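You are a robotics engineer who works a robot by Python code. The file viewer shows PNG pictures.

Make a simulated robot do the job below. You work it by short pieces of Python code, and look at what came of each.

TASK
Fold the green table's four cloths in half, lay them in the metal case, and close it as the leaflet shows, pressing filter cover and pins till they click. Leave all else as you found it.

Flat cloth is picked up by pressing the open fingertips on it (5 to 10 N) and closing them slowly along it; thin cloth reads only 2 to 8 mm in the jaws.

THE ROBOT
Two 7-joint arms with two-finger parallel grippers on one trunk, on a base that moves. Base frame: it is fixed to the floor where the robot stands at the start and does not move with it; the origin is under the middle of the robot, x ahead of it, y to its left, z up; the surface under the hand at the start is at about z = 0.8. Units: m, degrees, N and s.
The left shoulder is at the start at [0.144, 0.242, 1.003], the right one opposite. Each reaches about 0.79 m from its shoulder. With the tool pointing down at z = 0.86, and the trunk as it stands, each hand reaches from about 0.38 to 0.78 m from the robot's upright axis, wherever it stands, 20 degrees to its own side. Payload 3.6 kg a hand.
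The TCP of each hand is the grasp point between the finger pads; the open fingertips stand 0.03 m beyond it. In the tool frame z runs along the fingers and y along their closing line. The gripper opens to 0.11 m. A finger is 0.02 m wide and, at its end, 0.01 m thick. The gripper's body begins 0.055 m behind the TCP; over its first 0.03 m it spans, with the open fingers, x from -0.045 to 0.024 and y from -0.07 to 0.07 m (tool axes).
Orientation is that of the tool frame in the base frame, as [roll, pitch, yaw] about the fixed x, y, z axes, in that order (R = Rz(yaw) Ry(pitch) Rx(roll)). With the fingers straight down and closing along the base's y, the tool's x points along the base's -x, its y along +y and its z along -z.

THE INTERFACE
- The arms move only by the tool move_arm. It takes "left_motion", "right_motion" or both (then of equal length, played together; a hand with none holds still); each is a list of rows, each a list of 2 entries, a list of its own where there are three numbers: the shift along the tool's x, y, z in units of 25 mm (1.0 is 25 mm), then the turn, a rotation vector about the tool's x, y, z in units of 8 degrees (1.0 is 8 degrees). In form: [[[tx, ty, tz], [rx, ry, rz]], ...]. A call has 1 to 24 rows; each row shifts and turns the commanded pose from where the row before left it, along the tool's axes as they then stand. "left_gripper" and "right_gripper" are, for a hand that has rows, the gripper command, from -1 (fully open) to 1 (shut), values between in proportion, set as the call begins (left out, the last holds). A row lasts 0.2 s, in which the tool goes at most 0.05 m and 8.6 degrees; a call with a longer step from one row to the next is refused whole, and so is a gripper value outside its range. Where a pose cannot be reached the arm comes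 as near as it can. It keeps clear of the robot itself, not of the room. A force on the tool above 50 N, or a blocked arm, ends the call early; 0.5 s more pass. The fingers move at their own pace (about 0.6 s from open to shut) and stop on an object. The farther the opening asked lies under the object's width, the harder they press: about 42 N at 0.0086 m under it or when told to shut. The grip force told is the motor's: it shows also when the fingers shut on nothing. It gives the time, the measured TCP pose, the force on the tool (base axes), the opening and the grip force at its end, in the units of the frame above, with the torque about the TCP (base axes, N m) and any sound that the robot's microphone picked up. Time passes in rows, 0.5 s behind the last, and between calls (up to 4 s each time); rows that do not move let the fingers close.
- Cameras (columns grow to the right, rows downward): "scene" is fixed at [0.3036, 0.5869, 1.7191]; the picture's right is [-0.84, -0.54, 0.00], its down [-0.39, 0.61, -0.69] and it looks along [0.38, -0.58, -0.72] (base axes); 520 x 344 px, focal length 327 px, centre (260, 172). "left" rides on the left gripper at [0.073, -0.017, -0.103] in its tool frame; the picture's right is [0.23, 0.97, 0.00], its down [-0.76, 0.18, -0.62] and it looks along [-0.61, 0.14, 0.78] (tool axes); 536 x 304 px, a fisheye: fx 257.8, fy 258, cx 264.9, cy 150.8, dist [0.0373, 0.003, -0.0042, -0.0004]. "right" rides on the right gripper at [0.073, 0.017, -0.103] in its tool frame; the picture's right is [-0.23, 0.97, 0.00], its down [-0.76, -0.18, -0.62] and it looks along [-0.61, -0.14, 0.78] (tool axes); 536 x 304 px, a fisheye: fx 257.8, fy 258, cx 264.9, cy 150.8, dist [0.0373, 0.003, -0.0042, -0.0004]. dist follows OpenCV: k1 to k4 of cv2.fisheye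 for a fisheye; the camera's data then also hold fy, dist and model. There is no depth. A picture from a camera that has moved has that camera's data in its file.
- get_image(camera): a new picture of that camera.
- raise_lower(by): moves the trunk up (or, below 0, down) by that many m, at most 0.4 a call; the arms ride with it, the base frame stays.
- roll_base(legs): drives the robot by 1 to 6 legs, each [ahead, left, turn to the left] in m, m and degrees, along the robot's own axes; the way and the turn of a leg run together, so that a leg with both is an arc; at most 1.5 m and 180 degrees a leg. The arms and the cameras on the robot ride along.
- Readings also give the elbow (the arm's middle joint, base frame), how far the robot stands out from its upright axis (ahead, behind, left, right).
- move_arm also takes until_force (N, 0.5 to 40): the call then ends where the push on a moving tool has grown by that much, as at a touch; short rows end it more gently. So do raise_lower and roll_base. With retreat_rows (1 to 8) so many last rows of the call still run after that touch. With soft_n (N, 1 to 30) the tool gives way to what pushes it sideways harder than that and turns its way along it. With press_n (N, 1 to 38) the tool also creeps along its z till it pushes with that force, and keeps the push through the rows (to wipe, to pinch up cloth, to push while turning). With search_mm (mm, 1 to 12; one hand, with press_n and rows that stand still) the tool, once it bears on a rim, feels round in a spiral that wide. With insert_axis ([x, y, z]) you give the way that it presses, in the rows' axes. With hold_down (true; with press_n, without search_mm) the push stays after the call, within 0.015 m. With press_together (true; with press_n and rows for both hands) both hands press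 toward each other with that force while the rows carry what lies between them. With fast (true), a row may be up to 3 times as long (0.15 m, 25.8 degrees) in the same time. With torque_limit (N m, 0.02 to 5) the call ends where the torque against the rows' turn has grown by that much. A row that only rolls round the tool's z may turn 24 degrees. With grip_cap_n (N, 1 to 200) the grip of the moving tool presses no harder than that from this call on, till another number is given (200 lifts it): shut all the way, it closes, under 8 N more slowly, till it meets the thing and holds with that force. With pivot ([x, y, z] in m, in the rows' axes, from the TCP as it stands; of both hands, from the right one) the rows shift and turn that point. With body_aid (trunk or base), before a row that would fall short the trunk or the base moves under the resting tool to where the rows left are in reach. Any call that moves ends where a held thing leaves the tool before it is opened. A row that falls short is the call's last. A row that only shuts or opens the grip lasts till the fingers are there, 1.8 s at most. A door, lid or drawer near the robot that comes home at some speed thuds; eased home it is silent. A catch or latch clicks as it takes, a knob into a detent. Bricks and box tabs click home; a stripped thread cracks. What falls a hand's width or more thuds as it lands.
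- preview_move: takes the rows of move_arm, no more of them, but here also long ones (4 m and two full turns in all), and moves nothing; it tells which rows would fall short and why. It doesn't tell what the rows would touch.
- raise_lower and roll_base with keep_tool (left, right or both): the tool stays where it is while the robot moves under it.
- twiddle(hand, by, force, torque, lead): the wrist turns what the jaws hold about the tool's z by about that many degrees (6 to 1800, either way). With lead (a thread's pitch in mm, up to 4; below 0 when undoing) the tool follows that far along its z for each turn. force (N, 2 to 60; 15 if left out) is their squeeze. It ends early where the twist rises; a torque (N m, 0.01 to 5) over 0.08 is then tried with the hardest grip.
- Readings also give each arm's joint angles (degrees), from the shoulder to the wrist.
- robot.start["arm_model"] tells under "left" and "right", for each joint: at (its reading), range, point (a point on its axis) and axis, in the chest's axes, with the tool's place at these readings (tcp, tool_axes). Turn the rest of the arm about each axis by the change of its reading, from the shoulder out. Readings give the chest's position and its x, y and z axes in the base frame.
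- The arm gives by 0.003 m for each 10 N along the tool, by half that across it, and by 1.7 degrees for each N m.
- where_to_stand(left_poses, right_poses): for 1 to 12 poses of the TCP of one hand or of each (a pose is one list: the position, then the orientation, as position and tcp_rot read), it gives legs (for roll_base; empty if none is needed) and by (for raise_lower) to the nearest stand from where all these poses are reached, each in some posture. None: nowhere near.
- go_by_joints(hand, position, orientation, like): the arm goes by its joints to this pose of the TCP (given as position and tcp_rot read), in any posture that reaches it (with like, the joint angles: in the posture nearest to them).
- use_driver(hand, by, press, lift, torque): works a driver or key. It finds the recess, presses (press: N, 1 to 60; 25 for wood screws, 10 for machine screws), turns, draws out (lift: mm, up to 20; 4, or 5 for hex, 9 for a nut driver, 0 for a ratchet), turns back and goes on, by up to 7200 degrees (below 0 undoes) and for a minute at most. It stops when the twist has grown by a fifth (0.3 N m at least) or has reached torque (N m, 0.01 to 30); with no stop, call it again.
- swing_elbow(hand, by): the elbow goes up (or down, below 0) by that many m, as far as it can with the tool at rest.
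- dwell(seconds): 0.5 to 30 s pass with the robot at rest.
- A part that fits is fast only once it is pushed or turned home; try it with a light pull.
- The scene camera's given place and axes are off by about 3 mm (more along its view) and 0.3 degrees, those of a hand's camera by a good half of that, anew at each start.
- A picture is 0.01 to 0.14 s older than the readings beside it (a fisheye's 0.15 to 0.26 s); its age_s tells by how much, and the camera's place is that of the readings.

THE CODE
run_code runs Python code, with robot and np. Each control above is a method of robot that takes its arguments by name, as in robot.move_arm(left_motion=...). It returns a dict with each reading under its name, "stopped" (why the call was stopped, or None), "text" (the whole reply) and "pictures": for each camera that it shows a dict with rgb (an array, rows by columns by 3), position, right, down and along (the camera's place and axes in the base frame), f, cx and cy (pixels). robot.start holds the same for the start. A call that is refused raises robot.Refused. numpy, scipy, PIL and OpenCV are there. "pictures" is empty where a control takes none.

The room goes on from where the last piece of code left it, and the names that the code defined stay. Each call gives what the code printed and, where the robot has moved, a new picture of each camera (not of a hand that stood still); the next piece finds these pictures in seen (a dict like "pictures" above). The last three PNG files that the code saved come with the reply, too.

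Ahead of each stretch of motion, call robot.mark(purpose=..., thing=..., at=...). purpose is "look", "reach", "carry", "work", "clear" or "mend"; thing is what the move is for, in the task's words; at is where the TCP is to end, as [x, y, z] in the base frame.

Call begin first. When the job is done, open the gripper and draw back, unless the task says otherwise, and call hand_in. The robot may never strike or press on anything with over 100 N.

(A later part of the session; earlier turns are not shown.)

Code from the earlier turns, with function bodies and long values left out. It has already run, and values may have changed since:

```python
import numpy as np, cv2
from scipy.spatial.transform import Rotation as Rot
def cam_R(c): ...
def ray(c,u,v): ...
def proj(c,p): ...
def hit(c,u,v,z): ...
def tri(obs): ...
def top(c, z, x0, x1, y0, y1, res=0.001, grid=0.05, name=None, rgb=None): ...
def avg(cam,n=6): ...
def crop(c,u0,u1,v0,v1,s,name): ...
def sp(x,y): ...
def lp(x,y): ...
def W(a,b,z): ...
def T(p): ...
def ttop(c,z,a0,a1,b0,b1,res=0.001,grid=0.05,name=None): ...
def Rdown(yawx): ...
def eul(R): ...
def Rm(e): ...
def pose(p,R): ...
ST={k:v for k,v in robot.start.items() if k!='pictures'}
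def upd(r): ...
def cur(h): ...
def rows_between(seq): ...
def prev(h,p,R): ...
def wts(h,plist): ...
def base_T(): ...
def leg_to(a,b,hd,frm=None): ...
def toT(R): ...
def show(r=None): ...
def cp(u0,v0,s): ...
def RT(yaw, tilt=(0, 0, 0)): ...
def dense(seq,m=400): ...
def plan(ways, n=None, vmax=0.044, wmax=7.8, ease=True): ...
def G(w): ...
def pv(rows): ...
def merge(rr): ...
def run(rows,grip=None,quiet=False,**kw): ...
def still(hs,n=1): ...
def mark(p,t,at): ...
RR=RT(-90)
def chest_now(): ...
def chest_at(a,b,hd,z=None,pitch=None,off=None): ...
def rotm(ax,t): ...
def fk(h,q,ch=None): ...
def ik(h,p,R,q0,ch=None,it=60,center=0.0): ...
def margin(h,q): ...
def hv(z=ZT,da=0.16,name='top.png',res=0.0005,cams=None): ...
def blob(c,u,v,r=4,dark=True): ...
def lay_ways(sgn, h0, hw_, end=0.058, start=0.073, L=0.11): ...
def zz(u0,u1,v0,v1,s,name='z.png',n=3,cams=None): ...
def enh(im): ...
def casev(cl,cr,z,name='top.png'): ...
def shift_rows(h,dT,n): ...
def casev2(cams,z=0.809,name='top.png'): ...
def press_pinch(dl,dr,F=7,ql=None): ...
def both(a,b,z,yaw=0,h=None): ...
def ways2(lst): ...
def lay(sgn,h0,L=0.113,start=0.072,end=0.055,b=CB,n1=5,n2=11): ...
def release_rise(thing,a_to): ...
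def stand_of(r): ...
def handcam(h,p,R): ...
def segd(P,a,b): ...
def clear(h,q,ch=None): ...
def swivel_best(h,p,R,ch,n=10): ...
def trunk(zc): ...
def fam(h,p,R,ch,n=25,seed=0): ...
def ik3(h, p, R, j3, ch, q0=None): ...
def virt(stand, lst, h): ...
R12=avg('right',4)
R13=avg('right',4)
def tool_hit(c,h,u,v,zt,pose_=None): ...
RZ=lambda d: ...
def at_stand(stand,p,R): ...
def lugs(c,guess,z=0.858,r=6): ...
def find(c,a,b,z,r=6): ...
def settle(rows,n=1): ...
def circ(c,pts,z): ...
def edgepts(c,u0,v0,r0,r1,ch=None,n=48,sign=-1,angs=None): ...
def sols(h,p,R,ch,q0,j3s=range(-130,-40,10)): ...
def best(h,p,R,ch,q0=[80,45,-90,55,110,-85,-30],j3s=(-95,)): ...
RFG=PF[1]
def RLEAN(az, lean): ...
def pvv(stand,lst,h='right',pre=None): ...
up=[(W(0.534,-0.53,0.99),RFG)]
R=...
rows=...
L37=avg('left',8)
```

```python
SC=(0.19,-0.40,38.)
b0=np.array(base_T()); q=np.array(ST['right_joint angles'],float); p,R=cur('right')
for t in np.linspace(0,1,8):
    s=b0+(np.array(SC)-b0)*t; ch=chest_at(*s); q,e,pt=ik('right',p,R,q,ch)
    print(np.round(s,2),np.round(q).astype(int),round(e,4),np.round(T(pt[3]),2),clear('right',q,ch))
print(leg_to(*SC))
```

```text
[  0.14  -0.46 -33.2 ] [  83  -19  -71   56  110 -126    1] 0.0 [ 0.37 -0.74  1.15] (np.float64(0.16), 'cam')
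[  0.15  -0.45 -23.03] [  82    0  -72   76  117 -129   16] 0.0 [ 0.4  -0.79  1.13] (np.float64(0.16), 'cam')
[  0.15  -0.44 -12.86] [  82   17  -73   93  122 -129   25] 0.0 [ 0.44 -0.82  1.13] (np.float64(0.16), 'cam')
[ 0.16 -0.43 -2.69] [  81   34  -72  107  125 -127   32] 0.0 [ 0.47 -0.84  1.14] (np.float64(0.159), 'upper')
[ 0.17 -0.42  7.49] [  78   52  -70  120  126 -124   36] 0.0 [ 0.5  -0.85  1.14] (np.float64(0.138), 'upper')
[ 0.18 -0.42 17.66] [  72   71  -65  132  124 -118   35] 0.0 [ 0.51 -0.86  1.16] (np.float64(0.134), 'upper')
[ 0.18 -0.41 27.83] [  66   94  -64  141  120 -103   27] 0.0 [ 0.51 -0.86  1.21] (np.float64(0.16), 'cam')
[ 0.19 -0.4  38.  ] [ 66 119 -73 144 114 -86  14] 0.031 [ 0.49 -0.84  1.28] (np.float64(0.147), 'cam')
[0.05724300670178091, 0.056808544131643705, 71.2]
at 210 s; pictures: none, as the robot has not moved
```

```python
for P in ((0.635,-0.64,1.0),(0.64,-0.66,1.0),(0.645,-0.675,1.0)):
    q=np.array(ST['right_joint angles'],float); p,R=W(*P),RT(-92); print(P)
    for t in np.linspace(0,1,6):
        s=b0+(np.array(SC)-b0)*t; ch=chest_at(*s); q,e,pt=ik('right',p,R,q,ch)
        print('  ',np.round(s,2),np.round(q).astype(int),round(e,4),np.round(T(pt[3]),2),clear('right',q,ch),np.round(T(pt[1]),3))
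```

```text
(0.635, -0.64, 1.0)
   [  0.14  -0.46 -33.2 ] [  84  -19  -67   46  105 -125  -18] 0.0 [ 0.37 -0.74  1.15] (np.float64(0.111), 'cam') [ 0.062 -0.694  1.206]
   [  0.15  -0.44 -18.96] [  81    9  -67   78  118 -133    4] 0.0 [ 0.41 -0.81  1.13] (np.float64(0.111), 'cam') [ 0.134 -0.695  1.206]
   [ 0.16 -0.43 -4.72] [  78   35  -67  100  124 -131   15] 0.0 [ 0.45 -0.86  1.13] (np.float64(0.111), 'cam') [ 0.206 -0.68   1.206]
   [ 0.17 -0.42  9.52] [  71   61  -62  118  125 -125   19] 0.0 [ 0.48 -0.88  1.14] (np.float64(0.111), 'cam') [ 0.276 -0.649  1.206]
   [ 0.18 -0.41 23.76] [  59   93  -56  132  121 -104    8] 0.0 [ 0.48 -0.88  1.21] (np.float64(0.111), 'cam') [ 0.338 -0.605  1.206]
   [ 0.19 -0.4  38.  ] [ 60 126 -73 140 115 -77 -12] 0.0 [ 0.46 -0.84  1.31] (np.float64(0.111), 'cam') [ 0.392 -0.549  1.206]
(0.64, -0.66, 1.0)
   [  0.14  -0.46 -33.2 ] [  85  -18  -66   44  104 -124  -22] 0.0 [ 0.37 -0.75  1.16] (np.float64(0.092), 'cam') [ 0.062 -0.694  1.206]
   [  0.15  -0.44 -18.96] [  80   11  -66   76  117 -133    1] 0.0 [ 0.41 -0.82  1.13] (np.float64(0.092), 'cam') [ 0.134 -0.695  1.206]
   [ 0.16 -0.43 -4.72] [  77   37  -65   99  124 -132   12] 0.0 [ 0.45 -0.86  1.13] (np.float64(0.092), 'cam') [ 0.206 -0.68   1.206]
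   [ 0.17 -0.42  9.52] [  70   63  -59  117  125 -125   15] 0.0 [ 0.47 -0.89  1.14] (np.float64(0.092), 'cam') [ 0.276 -0.649  1.206]
   [ 0.18 -0.41 23.76] [  57   96  -55  130  120 -100    2] 0.0 [ 0.47 -0.89  1.22] (np.float64(0.092), 'cam') [ 0.338 -0.605  1.206]
   [ 0.19 -0.4  38.  ] [ 60 128 -75 138 116 -75 -18] 0.0 [ 0.45 -0.84  1.32] (np.float64(0.092), 'cam') [ 0.392 -0.549  1.206]
(0.645, -0.675, 1.0)
   [  0.14  -0.46 -33.2 ] [  85  -18  -65   40  103 -123  -25] 0.0 [ 0.37 -0.75  1.16] (np.float64(0.078), 'cam') [ 0.062 -0.694  1.206]
   [  0.15  -0.44 -18.96] [  80   11  -65   75  116 -133   -1] 0.0 [ 0.41 -0.83  1.13] (np.float64(0.078), 'cam') [ 0.134 -0.695  1.206]
   [ 0.16 -0.43 -4.72] [  77   38  -64   98  123 -132   10] 0.0 [ 0.44 -0.87  1.12] (np.float64(0.078), 'cam') [ 0.206 -0.68   1.206]
   [ 0.17 -0.42  9.52] [  68   65  -58  115  125 -125   11] 0.0 [ 0.46 -0.89  1.14] (np.float64(0.078), 'cam') [ 0.276 -0.649  1.206]
   [ 0.18 -0.41 23.76] [ 55  98 -54 128 120 -97  -3] 0.0 [ 0.46 -0.89  1.23] (np.float64(0.078), 'cam') [ 0.338 -0.605  1.206]
   [ 0.19 -0.4  38.  ] [ 59 130 -75 135 116 -73 -23] 0.0 [ 0.44 -0.84  1.32] (np.float64(0.078), 'cam') [ 0.392 -0.549  1.206]
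at 210 s; pictures: none, as the robot has not moved
```

```python
mark('reach','filter cover',W(0.803,-0.856,0.83))
rows=plan({'right':[(W(0.64,-0.66,1.0),RT(-92))]}); print(pv(rows))
r=run(rows,grip={'right':G(0.078)},quiet=True)
r=upd(robot.roll_base(legs=[leg_to(*SC)],keep_tool='right')); show(r)
print(clear('right',ST['right_joint angles']))
```

```text
(2, 'every row is in reach')
t 221.6 base [ 0.193 -0.401 37.4  ] chest [ 0.228 -0.374  1.209] pitch 7.4 travel [-0.323, 0.44] out [0.3, 0.32, 0.61, 0.57]
left [0.1376 0.0732 1.0097] x [-0.811 -0.585  0.003] z [-0.003 -0.002 -1.   ] F [ 0.4 -0.5 -0.1] M [0.06 0.06 0.02] w 0.0677 0.0 elb [-0.146  0.025  1.162] q [121.8, 110.7, -111.1, 142.9, 128.2, -121.3, 73.4]
right [ 0.6394 -0.6625  0.9996] x [-0.045 -0.999 -0.002] z [ 0.004  0.002 -1.   ] F [ 0.1 -0.   0.4] M [-0.01  0.01  0.  ] w 0.0782 0.1 elb [ 0.446 -0.845  1.306] q [63.2, 127.3, -76.1, 137.9, 115.1, -77.4, -15.6]
(np.float64(0.09), 'cam')
at 222 s; pictures: scene, right, left
```

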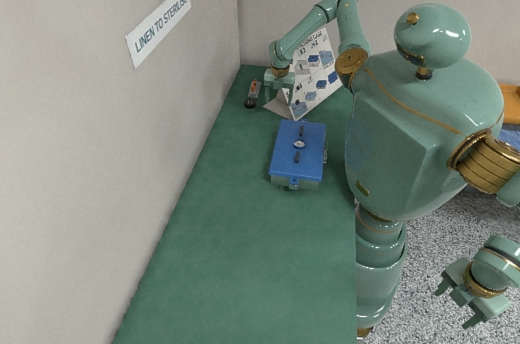

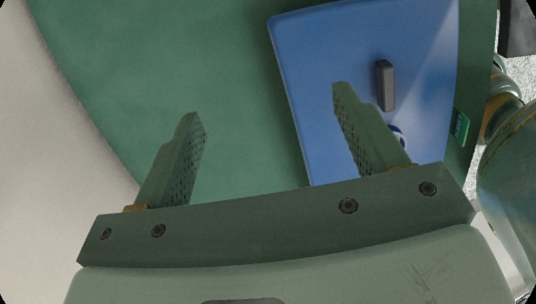

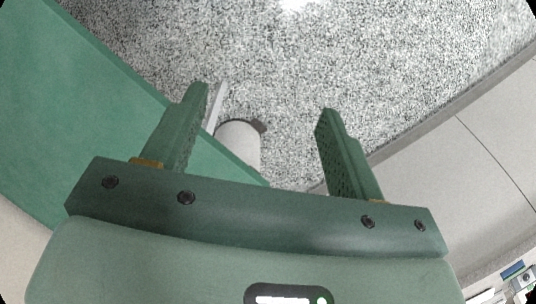

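```python
def simrows(h,rows,q0=None,ch=None,p0=None,verbose=True):
    q=np.array(ST[h+'_joint angles'] if q0 is None else q0,float); p,R=cur(h) if p0 is None else p0
    worst=9
    for t,rv in rows:
        for k in range(2):
            pp=p+R@(np.array(t)*0.025*(k+1)/2); RRr=R@Rot.from_rotvec(np.radians(np.array(rv)*8*(k+1)/2)).as_matrix()
            q,e,pt=ik(h,pp,RRr,q,ch)
        p,R=pp,RRr; c=clear(h,q,ch); worst=min(worst,c[0])
        if verbose: print('  ',np.round(T(p),3),np.round(q).astype(int),round(e,4),np.round(T(pt[3]),2),float(c[0]),c[1])
    return q,worst
for lean in (25,35):
    RC=RLEAN(90,lean); pC=W(0.803,-0.871,0.809)-0.027*RC[:,2]
    rows=plan({'right':[(W(0.76,-0.70,0.965),RLEAN(90,lean*0.7)),(pC-0.075*RC[:,2]+[0,0,0.0],RC),(pC,RC)]})
    print(lean,pv(rows)); simrows('right',rows['right'])
```

```text
25 (11, 'every row is in reach')
   [ 0.658 -0.666  0.996] [ 61 124 -74 134 115 -80 -14] 0.0 [ 0.47 -0.84  1.3 ] 0.087 cam
   [ 0.691 -0.675  0.989] [ 58 118 -71 128 114 -85 -13] 0.0 [ 0.5  -0.84  1.29] 0.087 cam
   [ 0.725 -0.686  0.979] [ 55 112 -68 120 113 -90 -12] 0.0 [ 0.53 -0.83  1.28] 0.084 cam
   [ 0.754 -0.697  0.968] [ 53 106 -66 113 111 -96 -11] 0.0 [ 0.55 -0.82  1.26] 0.082 cam
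   [ 0.776 -0.715  0.956] [ 52 103 -67 107 108 -97 -14] 0.0 [ 0.56 -0.81  1.25] 0.077 cam
   [ 0.791 -0.749  0.942] [ 51 102 -69 100 105 -93 -20] 0.0 [ 0.56 -0.81  1.24] 0.063 cam
   [ 0.799 -0.789  0.926] [ 51 102 -73  94 102 -87 -28] 0.0 [ 0.56 -0.81  1.24] 0.059 cam
   [ 0.803 -0.822  0.907] [ 50 101 -77  88 100 -81 -33] 0.0 [ 0.57 -0.81  1.23] 0.058 body
   [ 0.804 -0.841  0.881] [ 48  99 -80  83  98 -75 -36] 0.0 [ 0.57 -0.81  1.22] 0.045 fore
   [ 0.804 -0.854  0.851] [ 47  95 -84  78  97 -68 -40] 0.0 [ 0.58 -0.8   1.21] 0.029 fore
   [ 0.803 -0.86   0.833] [ 46  93 -85  75  96 -65 -41] 0.0 [ 0.59 -0.8   1.2 ] 0.023 fore
35 (11, 'every row is in reach')
   [ 0.656 -0.666  0.998] [ 61 124 -73 135 115 -81 -13] 0.0 [ 0.47 -0.84  1.3 ] 0.089 cam
   [ 0.686 -0.673  0.992] [ 57 118 -69 129 114 -86 -10] 0.0 [ 0.5  -0.83  1.29] 0.092 cam
   [ 0.718 -0.684  0.983] [ 52 111 -65 122 112 -94  -7] 0.0 [ 0.53 -0.83  1.28] 0.094 cam
   [ 0.746 -0.694  0.972] [  49  105  -62  116  110 -102   -4] 0.0 [ 0.56 -0.81  1.26] 0.095 cam
   [ 0.77  -0.707  0.959] [  47  100  -61  110  108 -106   -4] 0.0 [ 0.57 -0.81  1.24] 0.095 cam
   [ 0.787 -0.735  0.942] [  46   99  -64  103  103 -104   -9] 0.0 [ 0.58 -0.8   1.23] 0.082 cam
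   [ 0.797 -0.771  0.922] [ 45  98 -67  97  98 -98 -14] 0.0 [ 0.58 -0.8   1.23] 0.07 cam
   [ 0.802 -0.805  0.9  ] [ 43  96 -70  91  93 -92 -18] 0.0 [ 0.58 -0.8   1.22] 0.068 cam
   [ 0.804 -0.829  0.874] [ 41  94 -73  86  90 -85 -22] 0.0 [ 0.59 -0.8   1.21] 0.06 fore
   [ 0.804 -0.847  0.846] [ 39  92 -76  80  88 -79 -26] 0.0 [ 0.59 -0.79  1.19] 0.046 fore
   [ 0.803 -0.856  0.831] [ 38  90 -77  77  87 -75 -27] 0.0 [ 0.6  -0.79  1.19] 0.039 fore
at 222 s; pictures: scene
```

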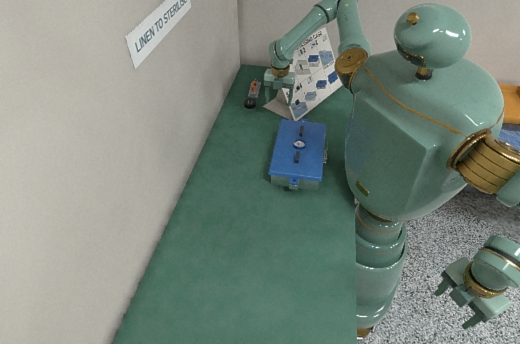

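```python
LEAN=32
RC=RLEAN(90,LEAN); pC=W(0.803,-0.871,0.809)-0.027*RC[:,2]
rows=settle(plan({'right':[(W(0.76,-0.70,0.965),RLEAN(90,LEAN*0.7)),(pC-0.085*RC[:,2],RC),(pC-0.05*RC[:,2],RC)]}))
r=run(rows); print(clear('right',ST['right_joint angles']))
R38=avg('right',8); crop(R38,205,325,20,140,8,'r.png')
```

```text
> right joints allow a turn about the tool's z of: [190.0, -140.0]
t 224.2 base [ 0.193 -0.401 37.4  ] chest [ 0.228 -0.373  1.209] pitch 7.4 travel [-0.323, 0.44] out [0.34, 0.32, 0.61, 0.76]
left [0.1375 0.0735 1.0096] x [-0.811 -0.585  0.003] z [-0.002 -0.003 -1.   ] F [ 0.3 -0.4 -0.1] M [0.04 0.05 0.01] w 0.0677 0.0 elb [-0.146  0.025  1.162] q [121.8, 110.7, -111.2, 142.9, 128.2, -121.3, 73.4]
right [ 0.8024 -0.8299  0.8742] x [-0.001 -0.848  0.53 ] z [-0.001 -0.53  -0.848] F [0.2 0.1 0.6] M [ 0.03  0.02 -0.02] w 0.0782 0.0 elb [ 0.585 -0.799  1.214] q [41.2, 95.7, -74.0, 85.8, 91.9, -81.4, -25.5]
(np.float64(0.057), 'fore')
at 224 s; pictures: scene, right, r.png
```

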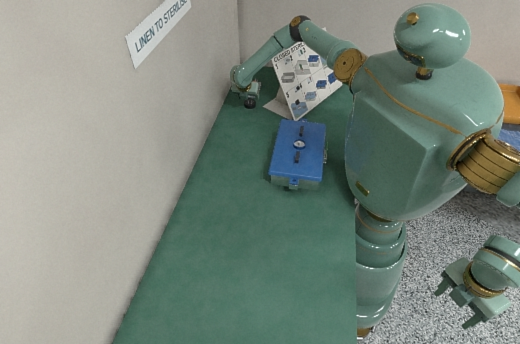

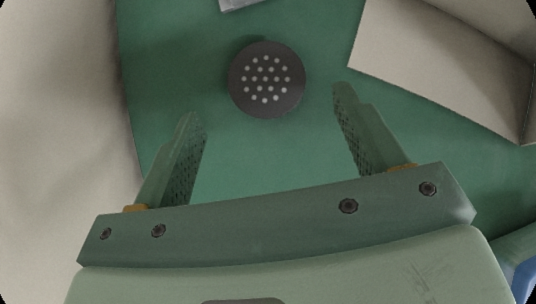

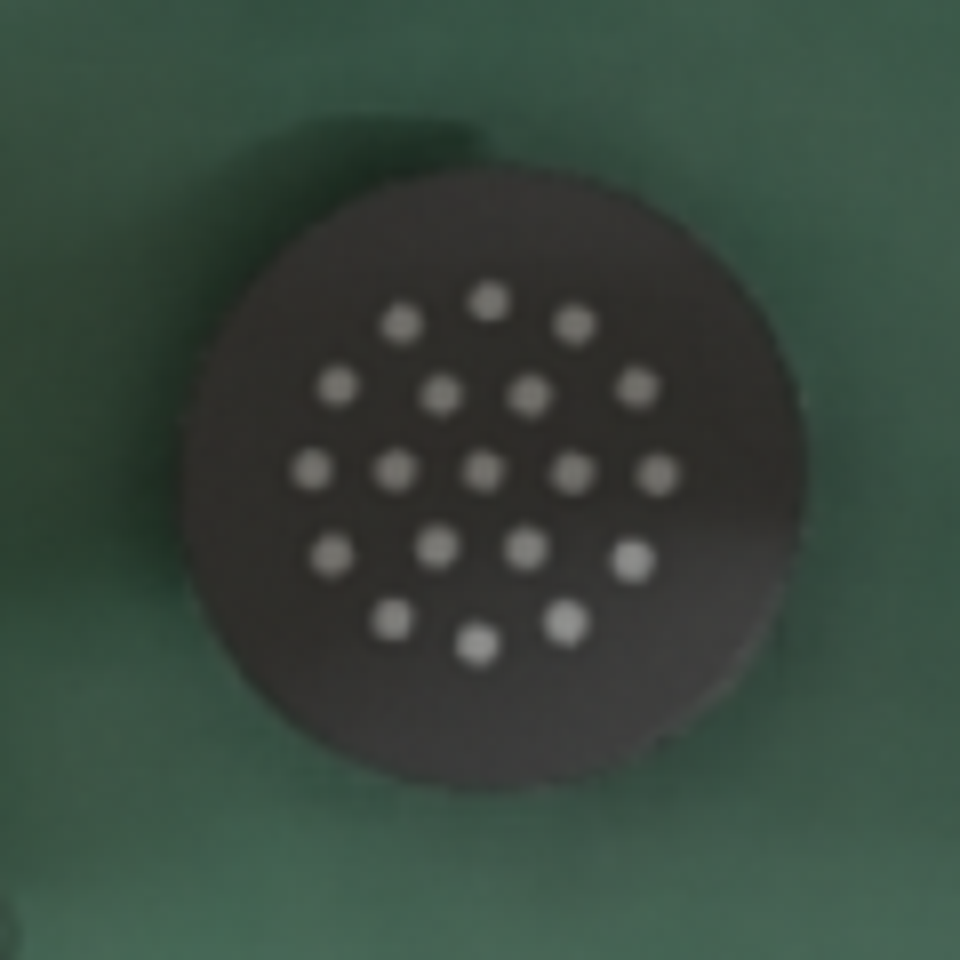

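```python
f=cp(205,20,8)
for z in (0.815,0.819,0.823,0.827):
    print(z,np.round(T(hit(R38,*f(484,471),z)),4),'dots',circ(R38,[f(*p) for p in [(489,301),(575,324),(637,388),(657,475),(632,561),(566,623),(478,644),(392,620),(331,554),(312,469),(338,386),(401,324)]],z),
      'top',circ(R38,[f(*p) for p in [(178,470),(190,385),(235,295),(310,220),(400,175),(490,162),(580,175),(670,220),(195,575),(240,675)]],z))
crop(R12,245,315,65,135,12,'r.png'); crop(R13,260,330,135,205,12,'l.png')
S38=avg('scene',8); crop(S38,215,325,20,130,8,'s.png')
```

```text
0.815 [ 0.8025 -0.8685  0.815 ] dots (array([ 0.8026, -0.8685]), np.float64(0.0314), np.float64(5e-05)) top (array([ 0.8026, -0.8688]), np.float64(0.057), np.float64(0.00024))
0.819 [ 0.8022 -0.8678  0.819 ] dots (array([ 0.8023, -0.8678]), np.float64(0.0307), np.float64(5e-05)) top (array([ 0.8022, -0.8681]), np.float64(0.0558), np.float64(0.00023))
0.823 [ 0.8018 -0.8671  0.823 ] dots (array([ 0.8019, -0.8671]), np.float64(0.03), np.float64(5e-05)) top (array([ 0.8019, -0.8674]), np.float64(0.0546), np.float64(0.00023))
0.827 [ 0.8015 -0.8664  0.827 ] dots (array([ 0.8016, -0.8664]), np.float64(0.0293), np.float64(4e-05)) top (array([ 0.8015, -0.8667]), np.float64(0.0533), np.float64(0.00022))
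at 224 s; pictures: r.png, l.png, s.png
```

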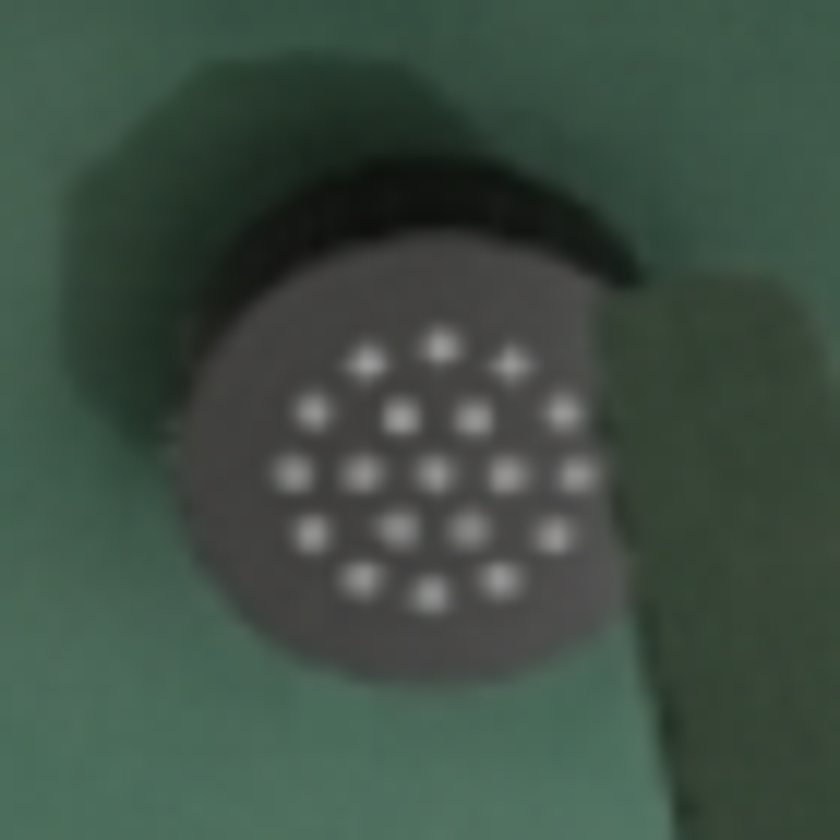

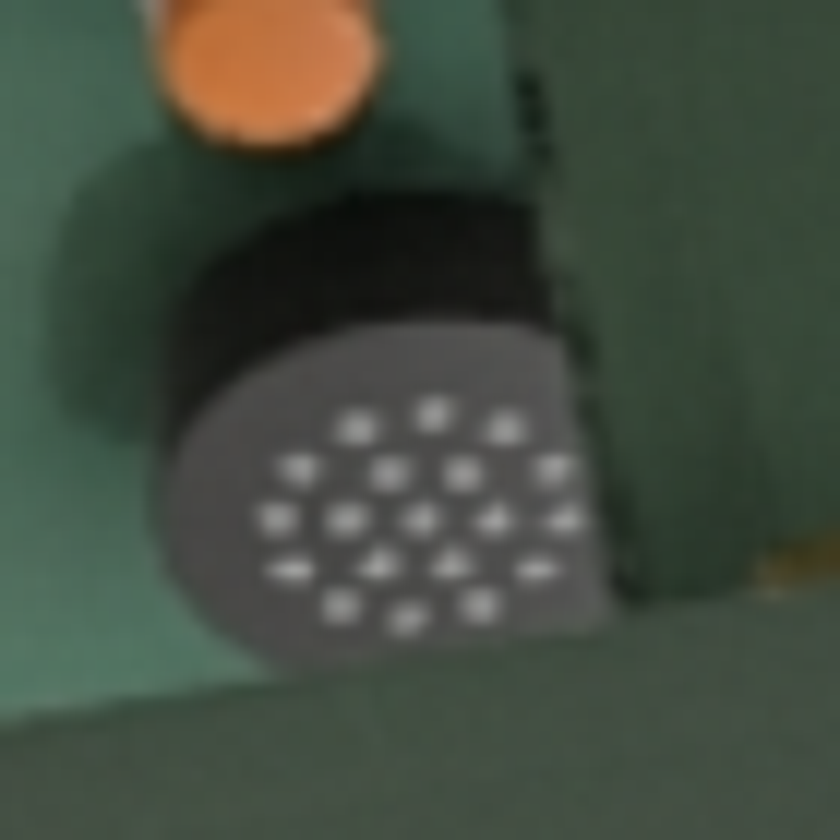

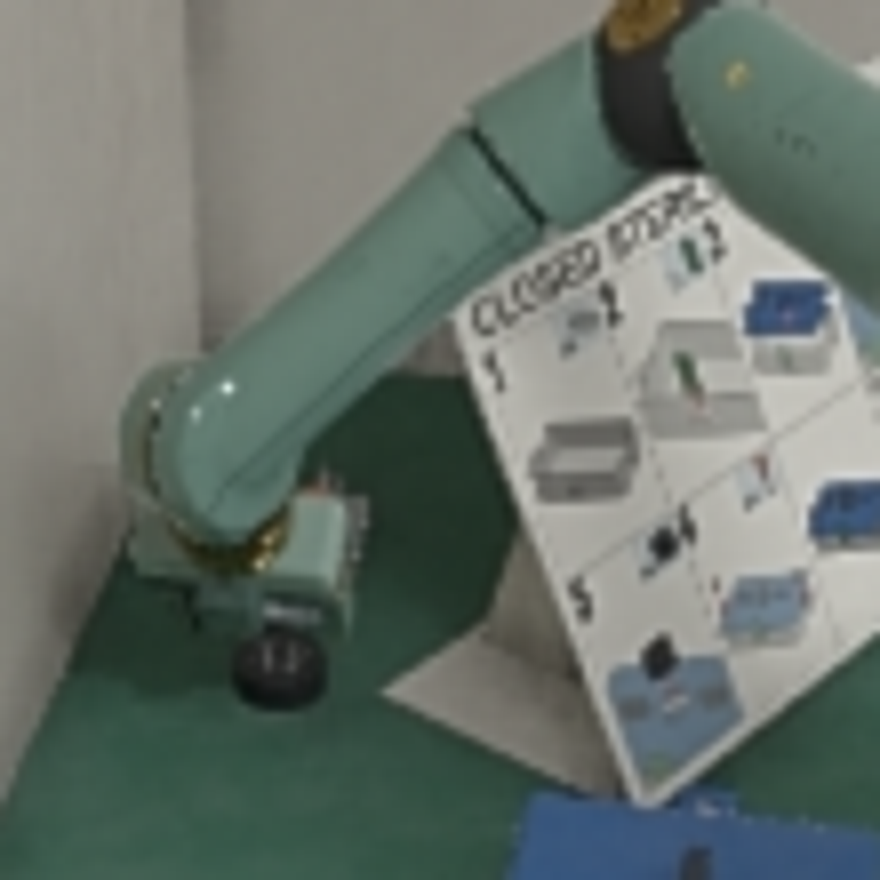

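```python
for c,g,top,bot in ((R13,cp(260,135,12),(428,320),(420,188)),(R12,cp(245,65,12),(432,230),(425,153))):
    B=T(hit(c,*g(*bot),0.801))
    for z in (0.819,0.821,0.823,0.825): print(z,np.round(T(hit(c,*g(*top),z))-B,4))
print(tri([(R38,*f(484,471)),(R12,*cp(245,65,12)(435,473)),(R13,*cp(260,135,12)(421,520))])[1], np.round(T(tri([(R38,*f(484,471)),(R12,*cp(245,65,12)(435,473)),(R13,*cp(260,135,12)(421,520))])[0]),4))
```

```text
0.819 [0.0011 0.0024 0.018 ]
0.821 [0.0011 0.0006 0.02  ]
0.823 [ 0.001  -0.0012  0.022 ]
0.825 [ 0.0009 -0.0029  0.024 ]
0.819 [0.0005 0.0012 0.018 ]
0.821 [0.0004 0.0003 0.02  ]
0.823 [ 0.0004 -0.0006  0.022 ]
0.825 [ 0.0003 -0.0014  0.024 ]
[array([-0.6, -0.2]), array([1. , 0.2]), array([-0.6, -0.2])] [ 0.8029 -0.8688  0.8149]
at 224 s; pictures: none, as the robot has not moved
```

```python
pC=W(0.8021,-0.8556,0.8357)
r=run(plan({'right':[(pC,RC)]},n=4),quiet=False)
print(clear('right',ST['right_joint angles']))
r=run({'right':[[[0,0,0],[0,0,0]]]},grip={'right':1.0},grip_cap_n=30)
R39=avg('right',8); crop(R39,195,335,40,180,7,'r.png'); PCV=cur('right')
```

```text
> right joints allow a turn about the tool's z of: [200.0, -140.0]
t 225.4 base [ 0.193 -0.401 37.4  ] chest [ 0.228 -0.373  1.209] pitch 7.4 travel [-0.323, 0.44] out [0.33, 0.32, 0.61, 0.78]
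left [0.1374 0.0734 1.0096] x [-0.811 -0.585  0.003] z [-0.002 -0.003 -1.   ] F [ 0.5 -0.4  0. ] M [0.04 0.07 0.01] w 0.0677 0.2 elb [-0.146  0.025  1.162] q [121.8, 110.7, -111.1, 142.9, 128.2, -121.3, 73.4]
right [ 0.8024 -0.856   0.836 ] x [-0.    -0.847  0.531] z [-0.002 -0.531 -0.847] F [-0.  -0.1  0.4] M [ 0.04 -0.02  0.  ] w 0.0782 0.0 elb [ 0.594 -0.792  1.194] q [38.3, 91.7, -77.3, 77.7, 89.5, -72.2, -30.7]
(np.float64(0.036), 'fore')
  > right joints allow a turn about the tool's z of: [200.0, -140.0]
t 226.5 base [ 0.193 -0.401 37.4  ] chest [ 0.228 -0.373  1.209] pitch 7.4 travel [-0.323, 0.44] out [0.33, 0.32, 0.61, 0.78]
left [0.1374 0.0735 1.0095] x [-0.811 -0.585  0.003] z [-0.002 -0.003 -1.   ] F [ 0.4 -0.5  0.1] M [0.06 0.06 0.01] w 0.0677 0.1 elb [-0.146  0.025  1.162] q [121.8, 110.7, -111.2, 142.9, 128.2, -121.3, 73.5]
right [ 0.8024 -0.8558  0.8362] x [-0.    -0.847  0.531] z [ 0.    -0.531 -0.847] F [ 0.9 -0.2  1.4] M [0.05 0.01 0.  ] w 0.057 26.8 elb [ 0.594 -0.792  1.194] q [38.2, 91.8, -77.3, 77.8, 89.4, -72.3, -30.5]
at 227 s; pictures: scene, right, r.png
```

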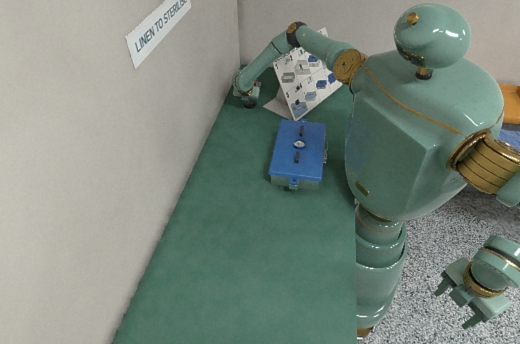

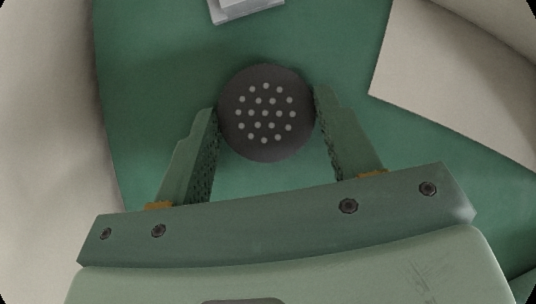

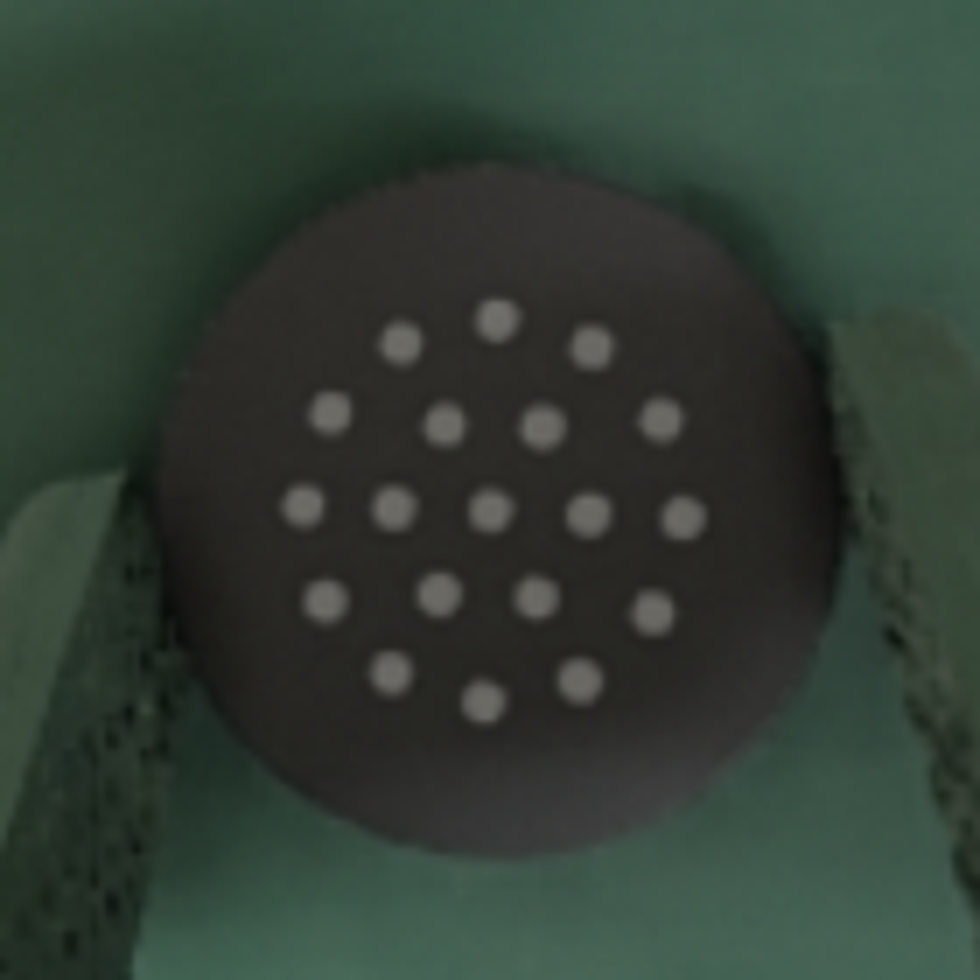

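```python
f=cp(195,40,7)
OUT=[f(*p) for p in [(158,470),(190,355),(260,258),(370,187),(495,160),(620,183),(730,243),(805,340),(838,460),(835,590),(775,730),(660,825),(500,859),(345,820),(225,720),(170,610)]]
DOT=[f(*p) for p in [(497,320),(591,347),(661,419),(683,517),(652,612),(580,681),(483,702),(391,673),(325,601),(303,506),(330,413),(401,343)]]
for z in (0.813,0.815,0.817,0.819,0.821): print(z,circ(R39,OUT,z),circ(R39,DOT,z))
p_,res=tri([(R39,*f(490,510)),(R38,*cp(205,20,8)(484,471))]); print(np.round(T(p_),4),res)
print(np.round(T(R39['position']),4),np.round(T(R38['position']),4))
# foot plate corner and holder for the table height
crop(R39,330,410,60,140,10,'r.png'); crop(R38,310,390,30,110,10,'l.png')
```

```text
0.813 (array([ 0.8031, -0.8685]), np.float64(0.0582), np.float64(0.00023)) (array([ 0.8034, -0.8685]), np.float64(0.0317), np.float64(5e-05))
0.815 (array([ 0.8029, -0.8684]), np.float64(0.0575), np.float64(0.00022)) (array([ 0.8031, -0.8684]), np.float64(0.0313), np.float64(5e-05))
0.817 (array([ 0.8026, -0.8683]), np.float64(0.0567), np.float64(0.00022)) (array([ 0.8029, -0.8683]), np.float64(0.0308), np.float64(5e-05))
0.819 (array([ 0.8024, -0.8682]), np.float64(0.0559), np.float64(0.00022)) (array([ 0.8027, -0.8682]), np.float64(0.0304), np.float64(5e-05))
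0.821 (array([ 0.8022, -0.8681]), np.float64(0.0551), np.float64(0.00021)) (array([ 0.8024, -0.8681]), np.float64(0.03), np.float64(5e-05))
[ 0.8032 -0.8689  0.8116] [array([ 0.5, -0.5]), array([-0.4,  0.5])]
[ 0.7863 -0.8615  0.9614] [ 0.7865 -0.836   0.9994]
at 227 s; pictures: r.png, l.png
```

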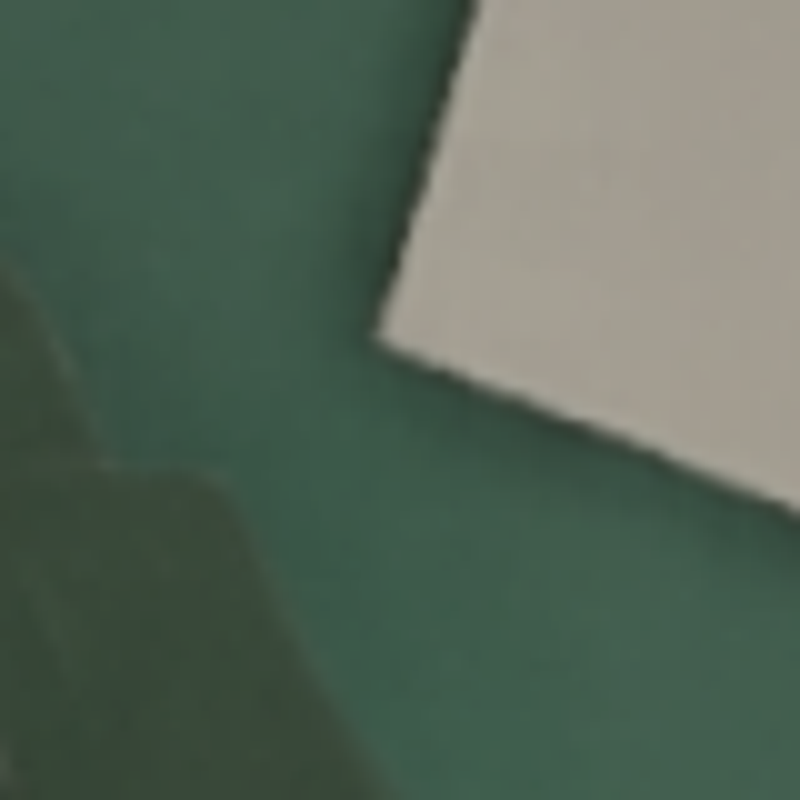

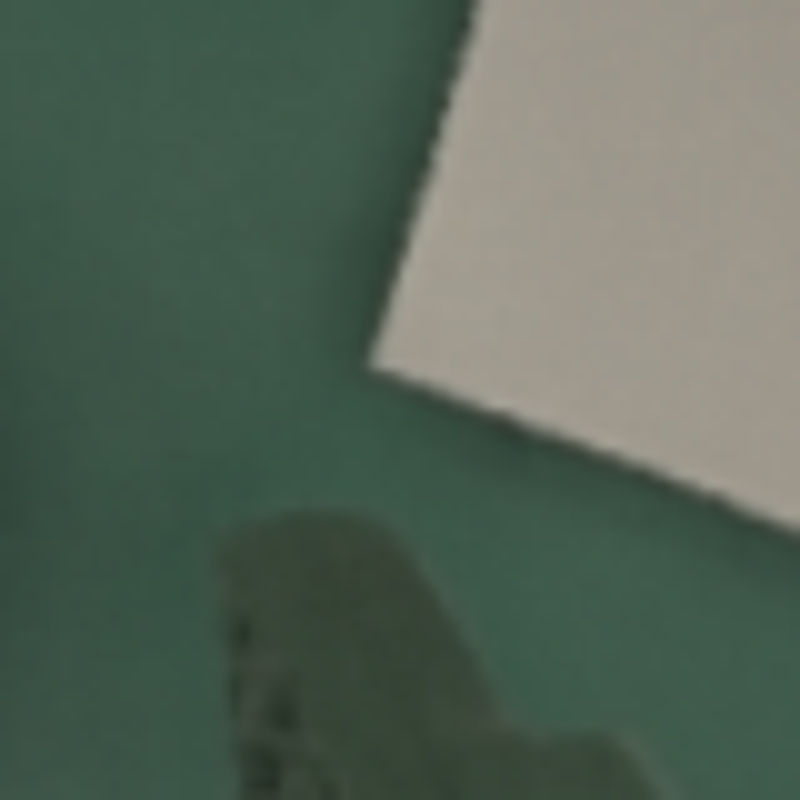

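```python
p_,res=tri([(R39,*cp(330,60,10)(375,342)),(R38,*cp(310,30,10)(368,367))]); print(np.round(T(p_),4),res)
RCG=PCV[1]
COV=RCG.T@(W(0.803,-0.8684,0.8145)-PCV[0]); print('cover top centre in tool',np.round(COV,4))
def cov_pose(a,b,ztop,dyaw):
    R=RZ(dyaw)@RCG; return W(a,b,ztop)-R@COV,R
for dy in (-30,-45):
    ways=[cov_pose(0.803,-0.858,0.85,0),cov_pose(0.79,-0.77,0.92,0),cov_pose(0.70,-0.62,0.95,dy*0.5),cov_pose(0.60,-0.55,0.95,dy),cov_pose(0.535,-0.532,0.935,dy)]
    rows=plan({'right':ways}); print(dy,pv(rows)); q,w=simrows('right',rows['right'])
    for z in (0.90,): 
        p,R=cov_pose(0.535,-0.532,z,dy); print(np.round(ik('right',p,R,q)[0]))
```

```text
[ 0.739  -0.8691  0.7983] [array([-0.8,  0.2]), array([ 0.6, -0.2])]
cover top centre in tool [-0.0008 -0.0006  0.0251]
-30 (14, 'every row is in reach')
   [ 0.803 -0.852  0.855] [ 39  94 -76  81  91 -75 -30] 0.0 [ 0.59 -0.8   1.21] 0.041 fore
   [ 0.802 -0.838  0.884] [ 41  97 -74  86  93 -81 -27] 0.0 [ 0.58 -0.8   1.22] 0.057 fore
   [ 0.799 -0.807  0.914] [ 43  99 -70  93  96 -90 -21] 0.0 [ 0.58 -0.8   1.23] 0.061 cam
   [ 0.793 -0.77   0.936] [  44   99  -65   99  100 -100  -13] 0.0 [ 0.58 -0.8   1.23] 0.066 cam
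   [ 0.782 -0.736  0.949] [  45   98  -61  104  105 -110   -3] 0.0 [ 0.58 -0.8   1.23] 0.086 cam
   [ 0.766 -0.699  0.958] [  45   95  -57  108  113 -121   11] 0.0 [ 0.59 -0.8   1.22] 0.118 cam
   [ 0.746 -0.662  0.966] [  45   92  -54  113  122 -132   28] 0.0 [ 0.6  -0.79  1.21] 0.134 fore
   [ 0.721 -0.627  0.971] [  46   88  -52  117  133 -143   46] 0.0 [ 0.61 -0.78  1.19] 0.122 upper
   [ 0.694 -0.6    0.972] [  49   84  -54  122  143 -151   64] 0.0 [ 0.62 -0.77  1.18] 0.113 upper
   [ 0.662 -0.573  0.972] [  53   81  -58  126  152 -155   80] 0.0 [ 0.63 -0.76  1.17] 0.107 upper
   [ 0.628 -0.55   0.972] [  56   78  -62  130  156 -154   93] 0.0 [ 0.63 -0.75  1.16] 0.106 upper
   [ 0.591 -0.533  0.97 ] [  57   76  -64  135  156 -150  101] 0.0 [ 0.64 -0.73  1.15] 0.105 upper
   [ 0.559 -0.524  0.962] [  56   72  -65  140  153 -147  106] 0.0 [ 0.64 -0.72  1.14] 0.105 upper
   [ 0.541 -0.521  0.957] [  54   71  -66  142  151 -146  109] 0.0 [ 0.65 -0.72  1.13] 0.106 upper
[  46.   69.  -64.  139.  141. -143.  105.]
-45 (15, 'every row is in reach')
   [ 0.803 -0.852  0.854] [ 39  94 -76  81  91 -75 -30] 0.0 [ 0.59 -0.8   1.2 ] 0.041 fore
   [ 0.802 -0.839  0.882] [ 41  97 -74  86  92 -81 -27] 0.0 [ 0.58 -0.8   1.22] 0.055 fore
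   [ 0.8   -0.811  0.91 ] [ 43  99 -70  92  95 -89 -22] 0.0 [ 0.58 -0.8   1.23] 0.061 cam
   [ 0.794 -0.777  0.933] [ 44 100 -66  98  99 -98 -14] 0.0 [ 0.58 -0.8   1.23] 0.063 cam
   [ 0.785 -0.744  0.946] [  44   98  -62  103  104 -108   -5] 0.0 [ 0.58 -0.8   1.23] 0.08 cam
   [ 0.771 -0.709  0.956] [  45   95  -58  106  112 -119    9] 0.0 [ 0.59 -0.8   1.22] 0.11 cam
   [ 0.753 -0.673  0.964] [  45   92  -54  110  122 -131   26] 0.0 [ 0.6  -0.79  1.21] 0.132 fore
   [ 0.731 -0.639  0.969] [  46   88  -52  113  133 -142   45] 0.0 [ 0.61 -0.78  1.19] 0.123 upper
   [ 0.707 -0.611  0.972] [  48   85  -53  117  143 -149   62] 0.0 [ 0.61 -0.77  1.18] 0.115 upper
   [ 0.682 -0.588  0.972] [  51   83  -55  120  150 -151   76] 0.0 [ 0.62 -0.76  1.17] 0.111 upper
   [ 0.654 -0.567  0.972] [  53   81  -57  123  153 -150   87] 0.0 [ 0.63 -0.76  1.17] 0.108 upper
   [ 0.625 -0.548  0.972] [  53   80  -58  127  154 -145   95] 0.0 [ 0.63 -0.75  1.16] 0.106 upper
   [ 0.592 -0.534  0.97 ] [  53   79  -58  132  152 -140  101] 0.0 [ 0.63 -0.75  1.16] 0.104 upper
   [ 0.561 -0.526  0.962] [  51   77  -59  137  149 -136  105] 0.0 [ 0.63 -0.74  1.15] 0.101 upper
   [ 0.544 -0.523  0.957] [  49   75  -60  140  147 -134  107] 0.0 [ 0.63 -0.74  1.14] 0.099 upper
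[  43.   73.  -60.  137.  137. -130.  102.]
at 227 s; pictures: scene
```

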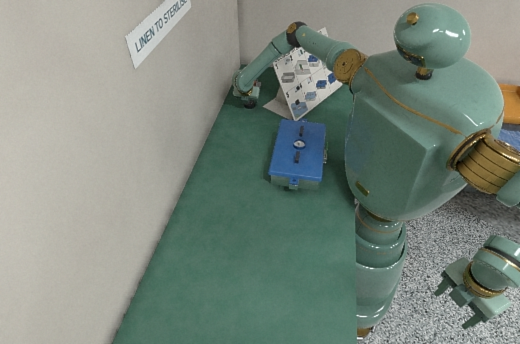

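```python
for dy in (-60,-75):
    az=np.radians(90+dy); hov=(0.535+0.06*np.cos(az),-0.532+0.06*np.sin(az))
    ways=[cov_pose(0.803,-0.858,0.85,0),cov_pose(0.79,-0.77,0.92,dy*0.08),cov_pose(0.71,-0.61,0.95,dy*0.6),cov_pose(*hov,0.94,dy)]
    rows=plan({'right':ways}); print(dy,pv(rows)); q,w=simrows('right',rows['right'])
    for z in (0.93,0.90,): 
        p,R=cov_pose(0.535,-0.532,z,dy); print(np.round(ik('right',p,R,q)[0]))
    rows=plan({'right':ways+[cov_pose(0.535,-0.532,0.93,dy),cov_pose(0.535,-0.532,0.89,dy)]}); print(pv(rows))
```

```text
-60 (14, 'every row is in reach')
   [ 0.803 -0.852  0.854] [ 39  94 -76  81  91 -75 -30] 0.0 [ 0.59 -0.8   1.2 ] 0.041 fore
   [ 0.802 -0.839  0.882] [ 41  97 -74  85  93 -81 -27] 0.0 [ 0.58 -0.8   1.22] 0.055 fore
   [ 0.8   -0.811  0.911] [ 43  99 -70  91  97 -91 -20] 0.0 [ 0.58 -0.8   1.23] 0.06 cam
   [ 0.794 -0.776  0.934] [  44   98  -65   97  101 -101  -11] 0.0 [ 0.58 -0.8   1.23] 0.063 cam
   [ 0.787 -0.743  0.946] [  45   96  -61  100  108 -112    0] 0.0 [ 0.59 -0.8   1.22] 0.084 cam
   [ 0.775 -0.708  0.956] [  46   93  -57  102  117 -124   16] 0.0 [ 0.59 -0.79  1.21] 0.117 cam
   [ 0.761 -0.672  0.964] [  47   89  -54  104  128 -136   35] 0.0 [ 0.6  -0.78  1.2 ] 0.124 fore
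   [ 0.743 -0.637  0.969] [  49   86  -54  106  140 -146   54] 0.0 [ 0.61 -0.77  1.18] 0.116 upper
   [ 0.722 -0.606  0.972] [  53   83  -56  109  150 -152   71] 0.0 [ 0.62 -0.76  1.17] 0.111 upper
   [ 0.698 -0.578  0.972] [  56   81  -58  112  154 -151   83] 0.0 [ 0.63 -0.75  1.17] 0.109 upper
   [ 0.671 -0.551  0.971] [  57   79  -60  116  156 -148   92] 0.0 [ 0.63 -0.75  1.16] 0.107 upper
   [ 0.641 -0.526  0.968] [  57   77  -60  120  155 -142   99] 0.0 [ 0.64 -0.74  1.16] 0.106 upper
   [ 0.613 -0.505  0.964] [  56   75  -60  124  152 -136  105] 0.0 [ 0.64 -0.73  1.15] 0.105 upper
   [ 0.598 -0.495  0.962] [  55   74  -60  126  150 -132  108] 0.0 [ 0.64 -0.73  1.14] 0.105 upper
[  46.   81.  -58.  138.  141. -120.  104.]
[  40.   79.  -58.  135.  133. -117.  101.]
(18, 'every row is in reach')
-75 (15, 'every row is in reach')
   [ 0.803 -0.852  0.855] [ 39  94 -76  81  91 -75 -30] 0.0 [ 0.59 -0.8   1.21] 0.041 fore
   [ 0.802 -0.838  0.884] [ 41  97 -73  86  93 -82 -26] 0.0 [ 0.58 -0.8   1.22] 0.057 fore
   [ 0.799 -0.806  0.914] [ 43  98 -69  92  98 -93 -19] 0.0 [ 0.58 -0.8   1.23] 0.06 cam
   [ 0.794 -0.77   0.937] [  45   98  -64   97  103 -104   -9] 0.0 [ 0.58 -0.8   1.23] 0.066 cam
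   [ 0.786 -0.74   0.947] [  45   96  -61   99  110 -114    3] 0.0 [ 0.59 -0.8   1.22] 0.087 cam
   [ 0.777 -0.709  0.955] [  46   92  -57  100  119 -125   18] 0.0 [ 0.6  -0.79  1.21] 0.118 cam
   [ 0.766 -0.679  0.962] [  47   89  -54  101  128 -136   35] 0.0 [ 0.6  -0.78  1.2 ] 0.122 fore
   [ 0.753 -0.651  0.967] [  49   86  -54  102  139 -144   51] 0.0 [ 0.61 -0.77  1.19] 0.118 upper
   [ 0.737 -0.624  0.971] [  52   84  -55  104  147 -149   66] 0.0 [ 0.62 -0.77  1.18] 0.113 upper
   [ 0.718 -0.601  0.972] [  54   83  -57  106  152 -149   77] 0.0 [ 0.62 -0.76  1.18] 0.111 upper
   [ 0.697 -0.579  0.971] [  55   82  -58  109  154 -145   85] 0.0 [ 0.62 -0.76  1.17] 0.11 upper
   [ 0.672 -0.557  0.97 ] [  55   82  -58  113  154 -139   92] 0.0 [ 0.62 -0.76  1.17] 0.11 upper
   [ 0.645 -0.537  0.967] [  53   82  -58  118  151 -131   98] 0.0 [ 0.62 -0.76  1.17] 0.109 upper
   [ 0.619 -0.521  0.964] [  52   82  -58  122  148 -123  102] 0.0 [ 0.62 -0.76  1.17] 0.108 upper
   [ 0.605 -0.513  0.962] [  51   82  -58  125  146 -119  104] 0.0 [ 0.62 -0.76  1.17] 0.108 upper
[  45.   88.  -59.  137.  137. -106.  102.]
[  41.   86.  -61.  134.  130. -102.   99.]
(19, 'every row is in reach')
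at 227 s; pictures: scene
```

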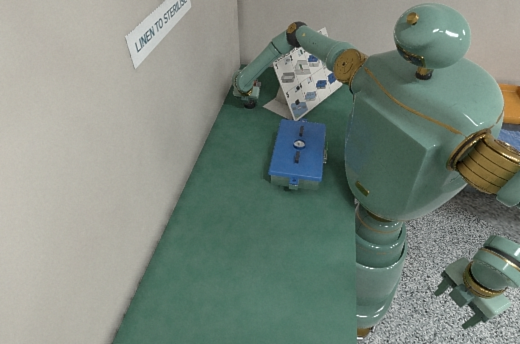

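```python
DY=-65
az=np.radians(90+DY); hov=(0.535+0.06*np.cos(az),-0.532+0.06*np.sin(az))
mark('carry','filter cover',cov_pose(0.535,-0.532,0.90,DY)[0])
ways=[cov_pose(0.803,-0.86,0.85,0),cov_pose(0.79,-0.77,0.92,DY*0.08),cov_pose(0.71,-0.61,0.95,DY*0.6),cov_pose(*hov,0.94,DY)]
rows=settle(plan({'right':ways},vmax=0.04))
r=run(rows)
R40=avg('right',8); crop(R40,195,335,0,180,6,'r.png'); S40=avg('scene',6); crop(S40,250,350,100,210,8,'s.png')
```

```text
> right joints allow a turn about the tool's z of: [70.0, -300.0]
t 230.2 base [ 0.193 -0.401 37.4  ] chest [ 0.228 -0.373  1.209] pitch 7.4 travel [-0.323, 0.44] out [0.41, 0.32, 0.61, 0.61]
left [0.1375 0.0736 1.0095] x [-0.811 -0.585  0.003] z [-0.002 -0.003 -1.   ] F [ 0.3 -0.3  0.1] M [0.04 0.06 0.01] w 0.0677 0.0 elb [-0.146  0.025  1.162] q [121.8, 110.7, -111.0, 142.9, 128.3, -121.4, 73.5]
right [ 0.5996 -0.5008  0.9619] x [-0.765 -0.363  0.531] z [-0.482 -0.225 -0.847] F [0.  0.3 0.5] M [-0.01 -0.03  0.04] w 0.0568 26.4 elb [ 0.636 -0.741  1.155] q [56.4, 77.2, -62.1, 126.0, 148.4, -126.3, 105.6]
at 230 s; pictures: scene, right, r.png, s.png
```

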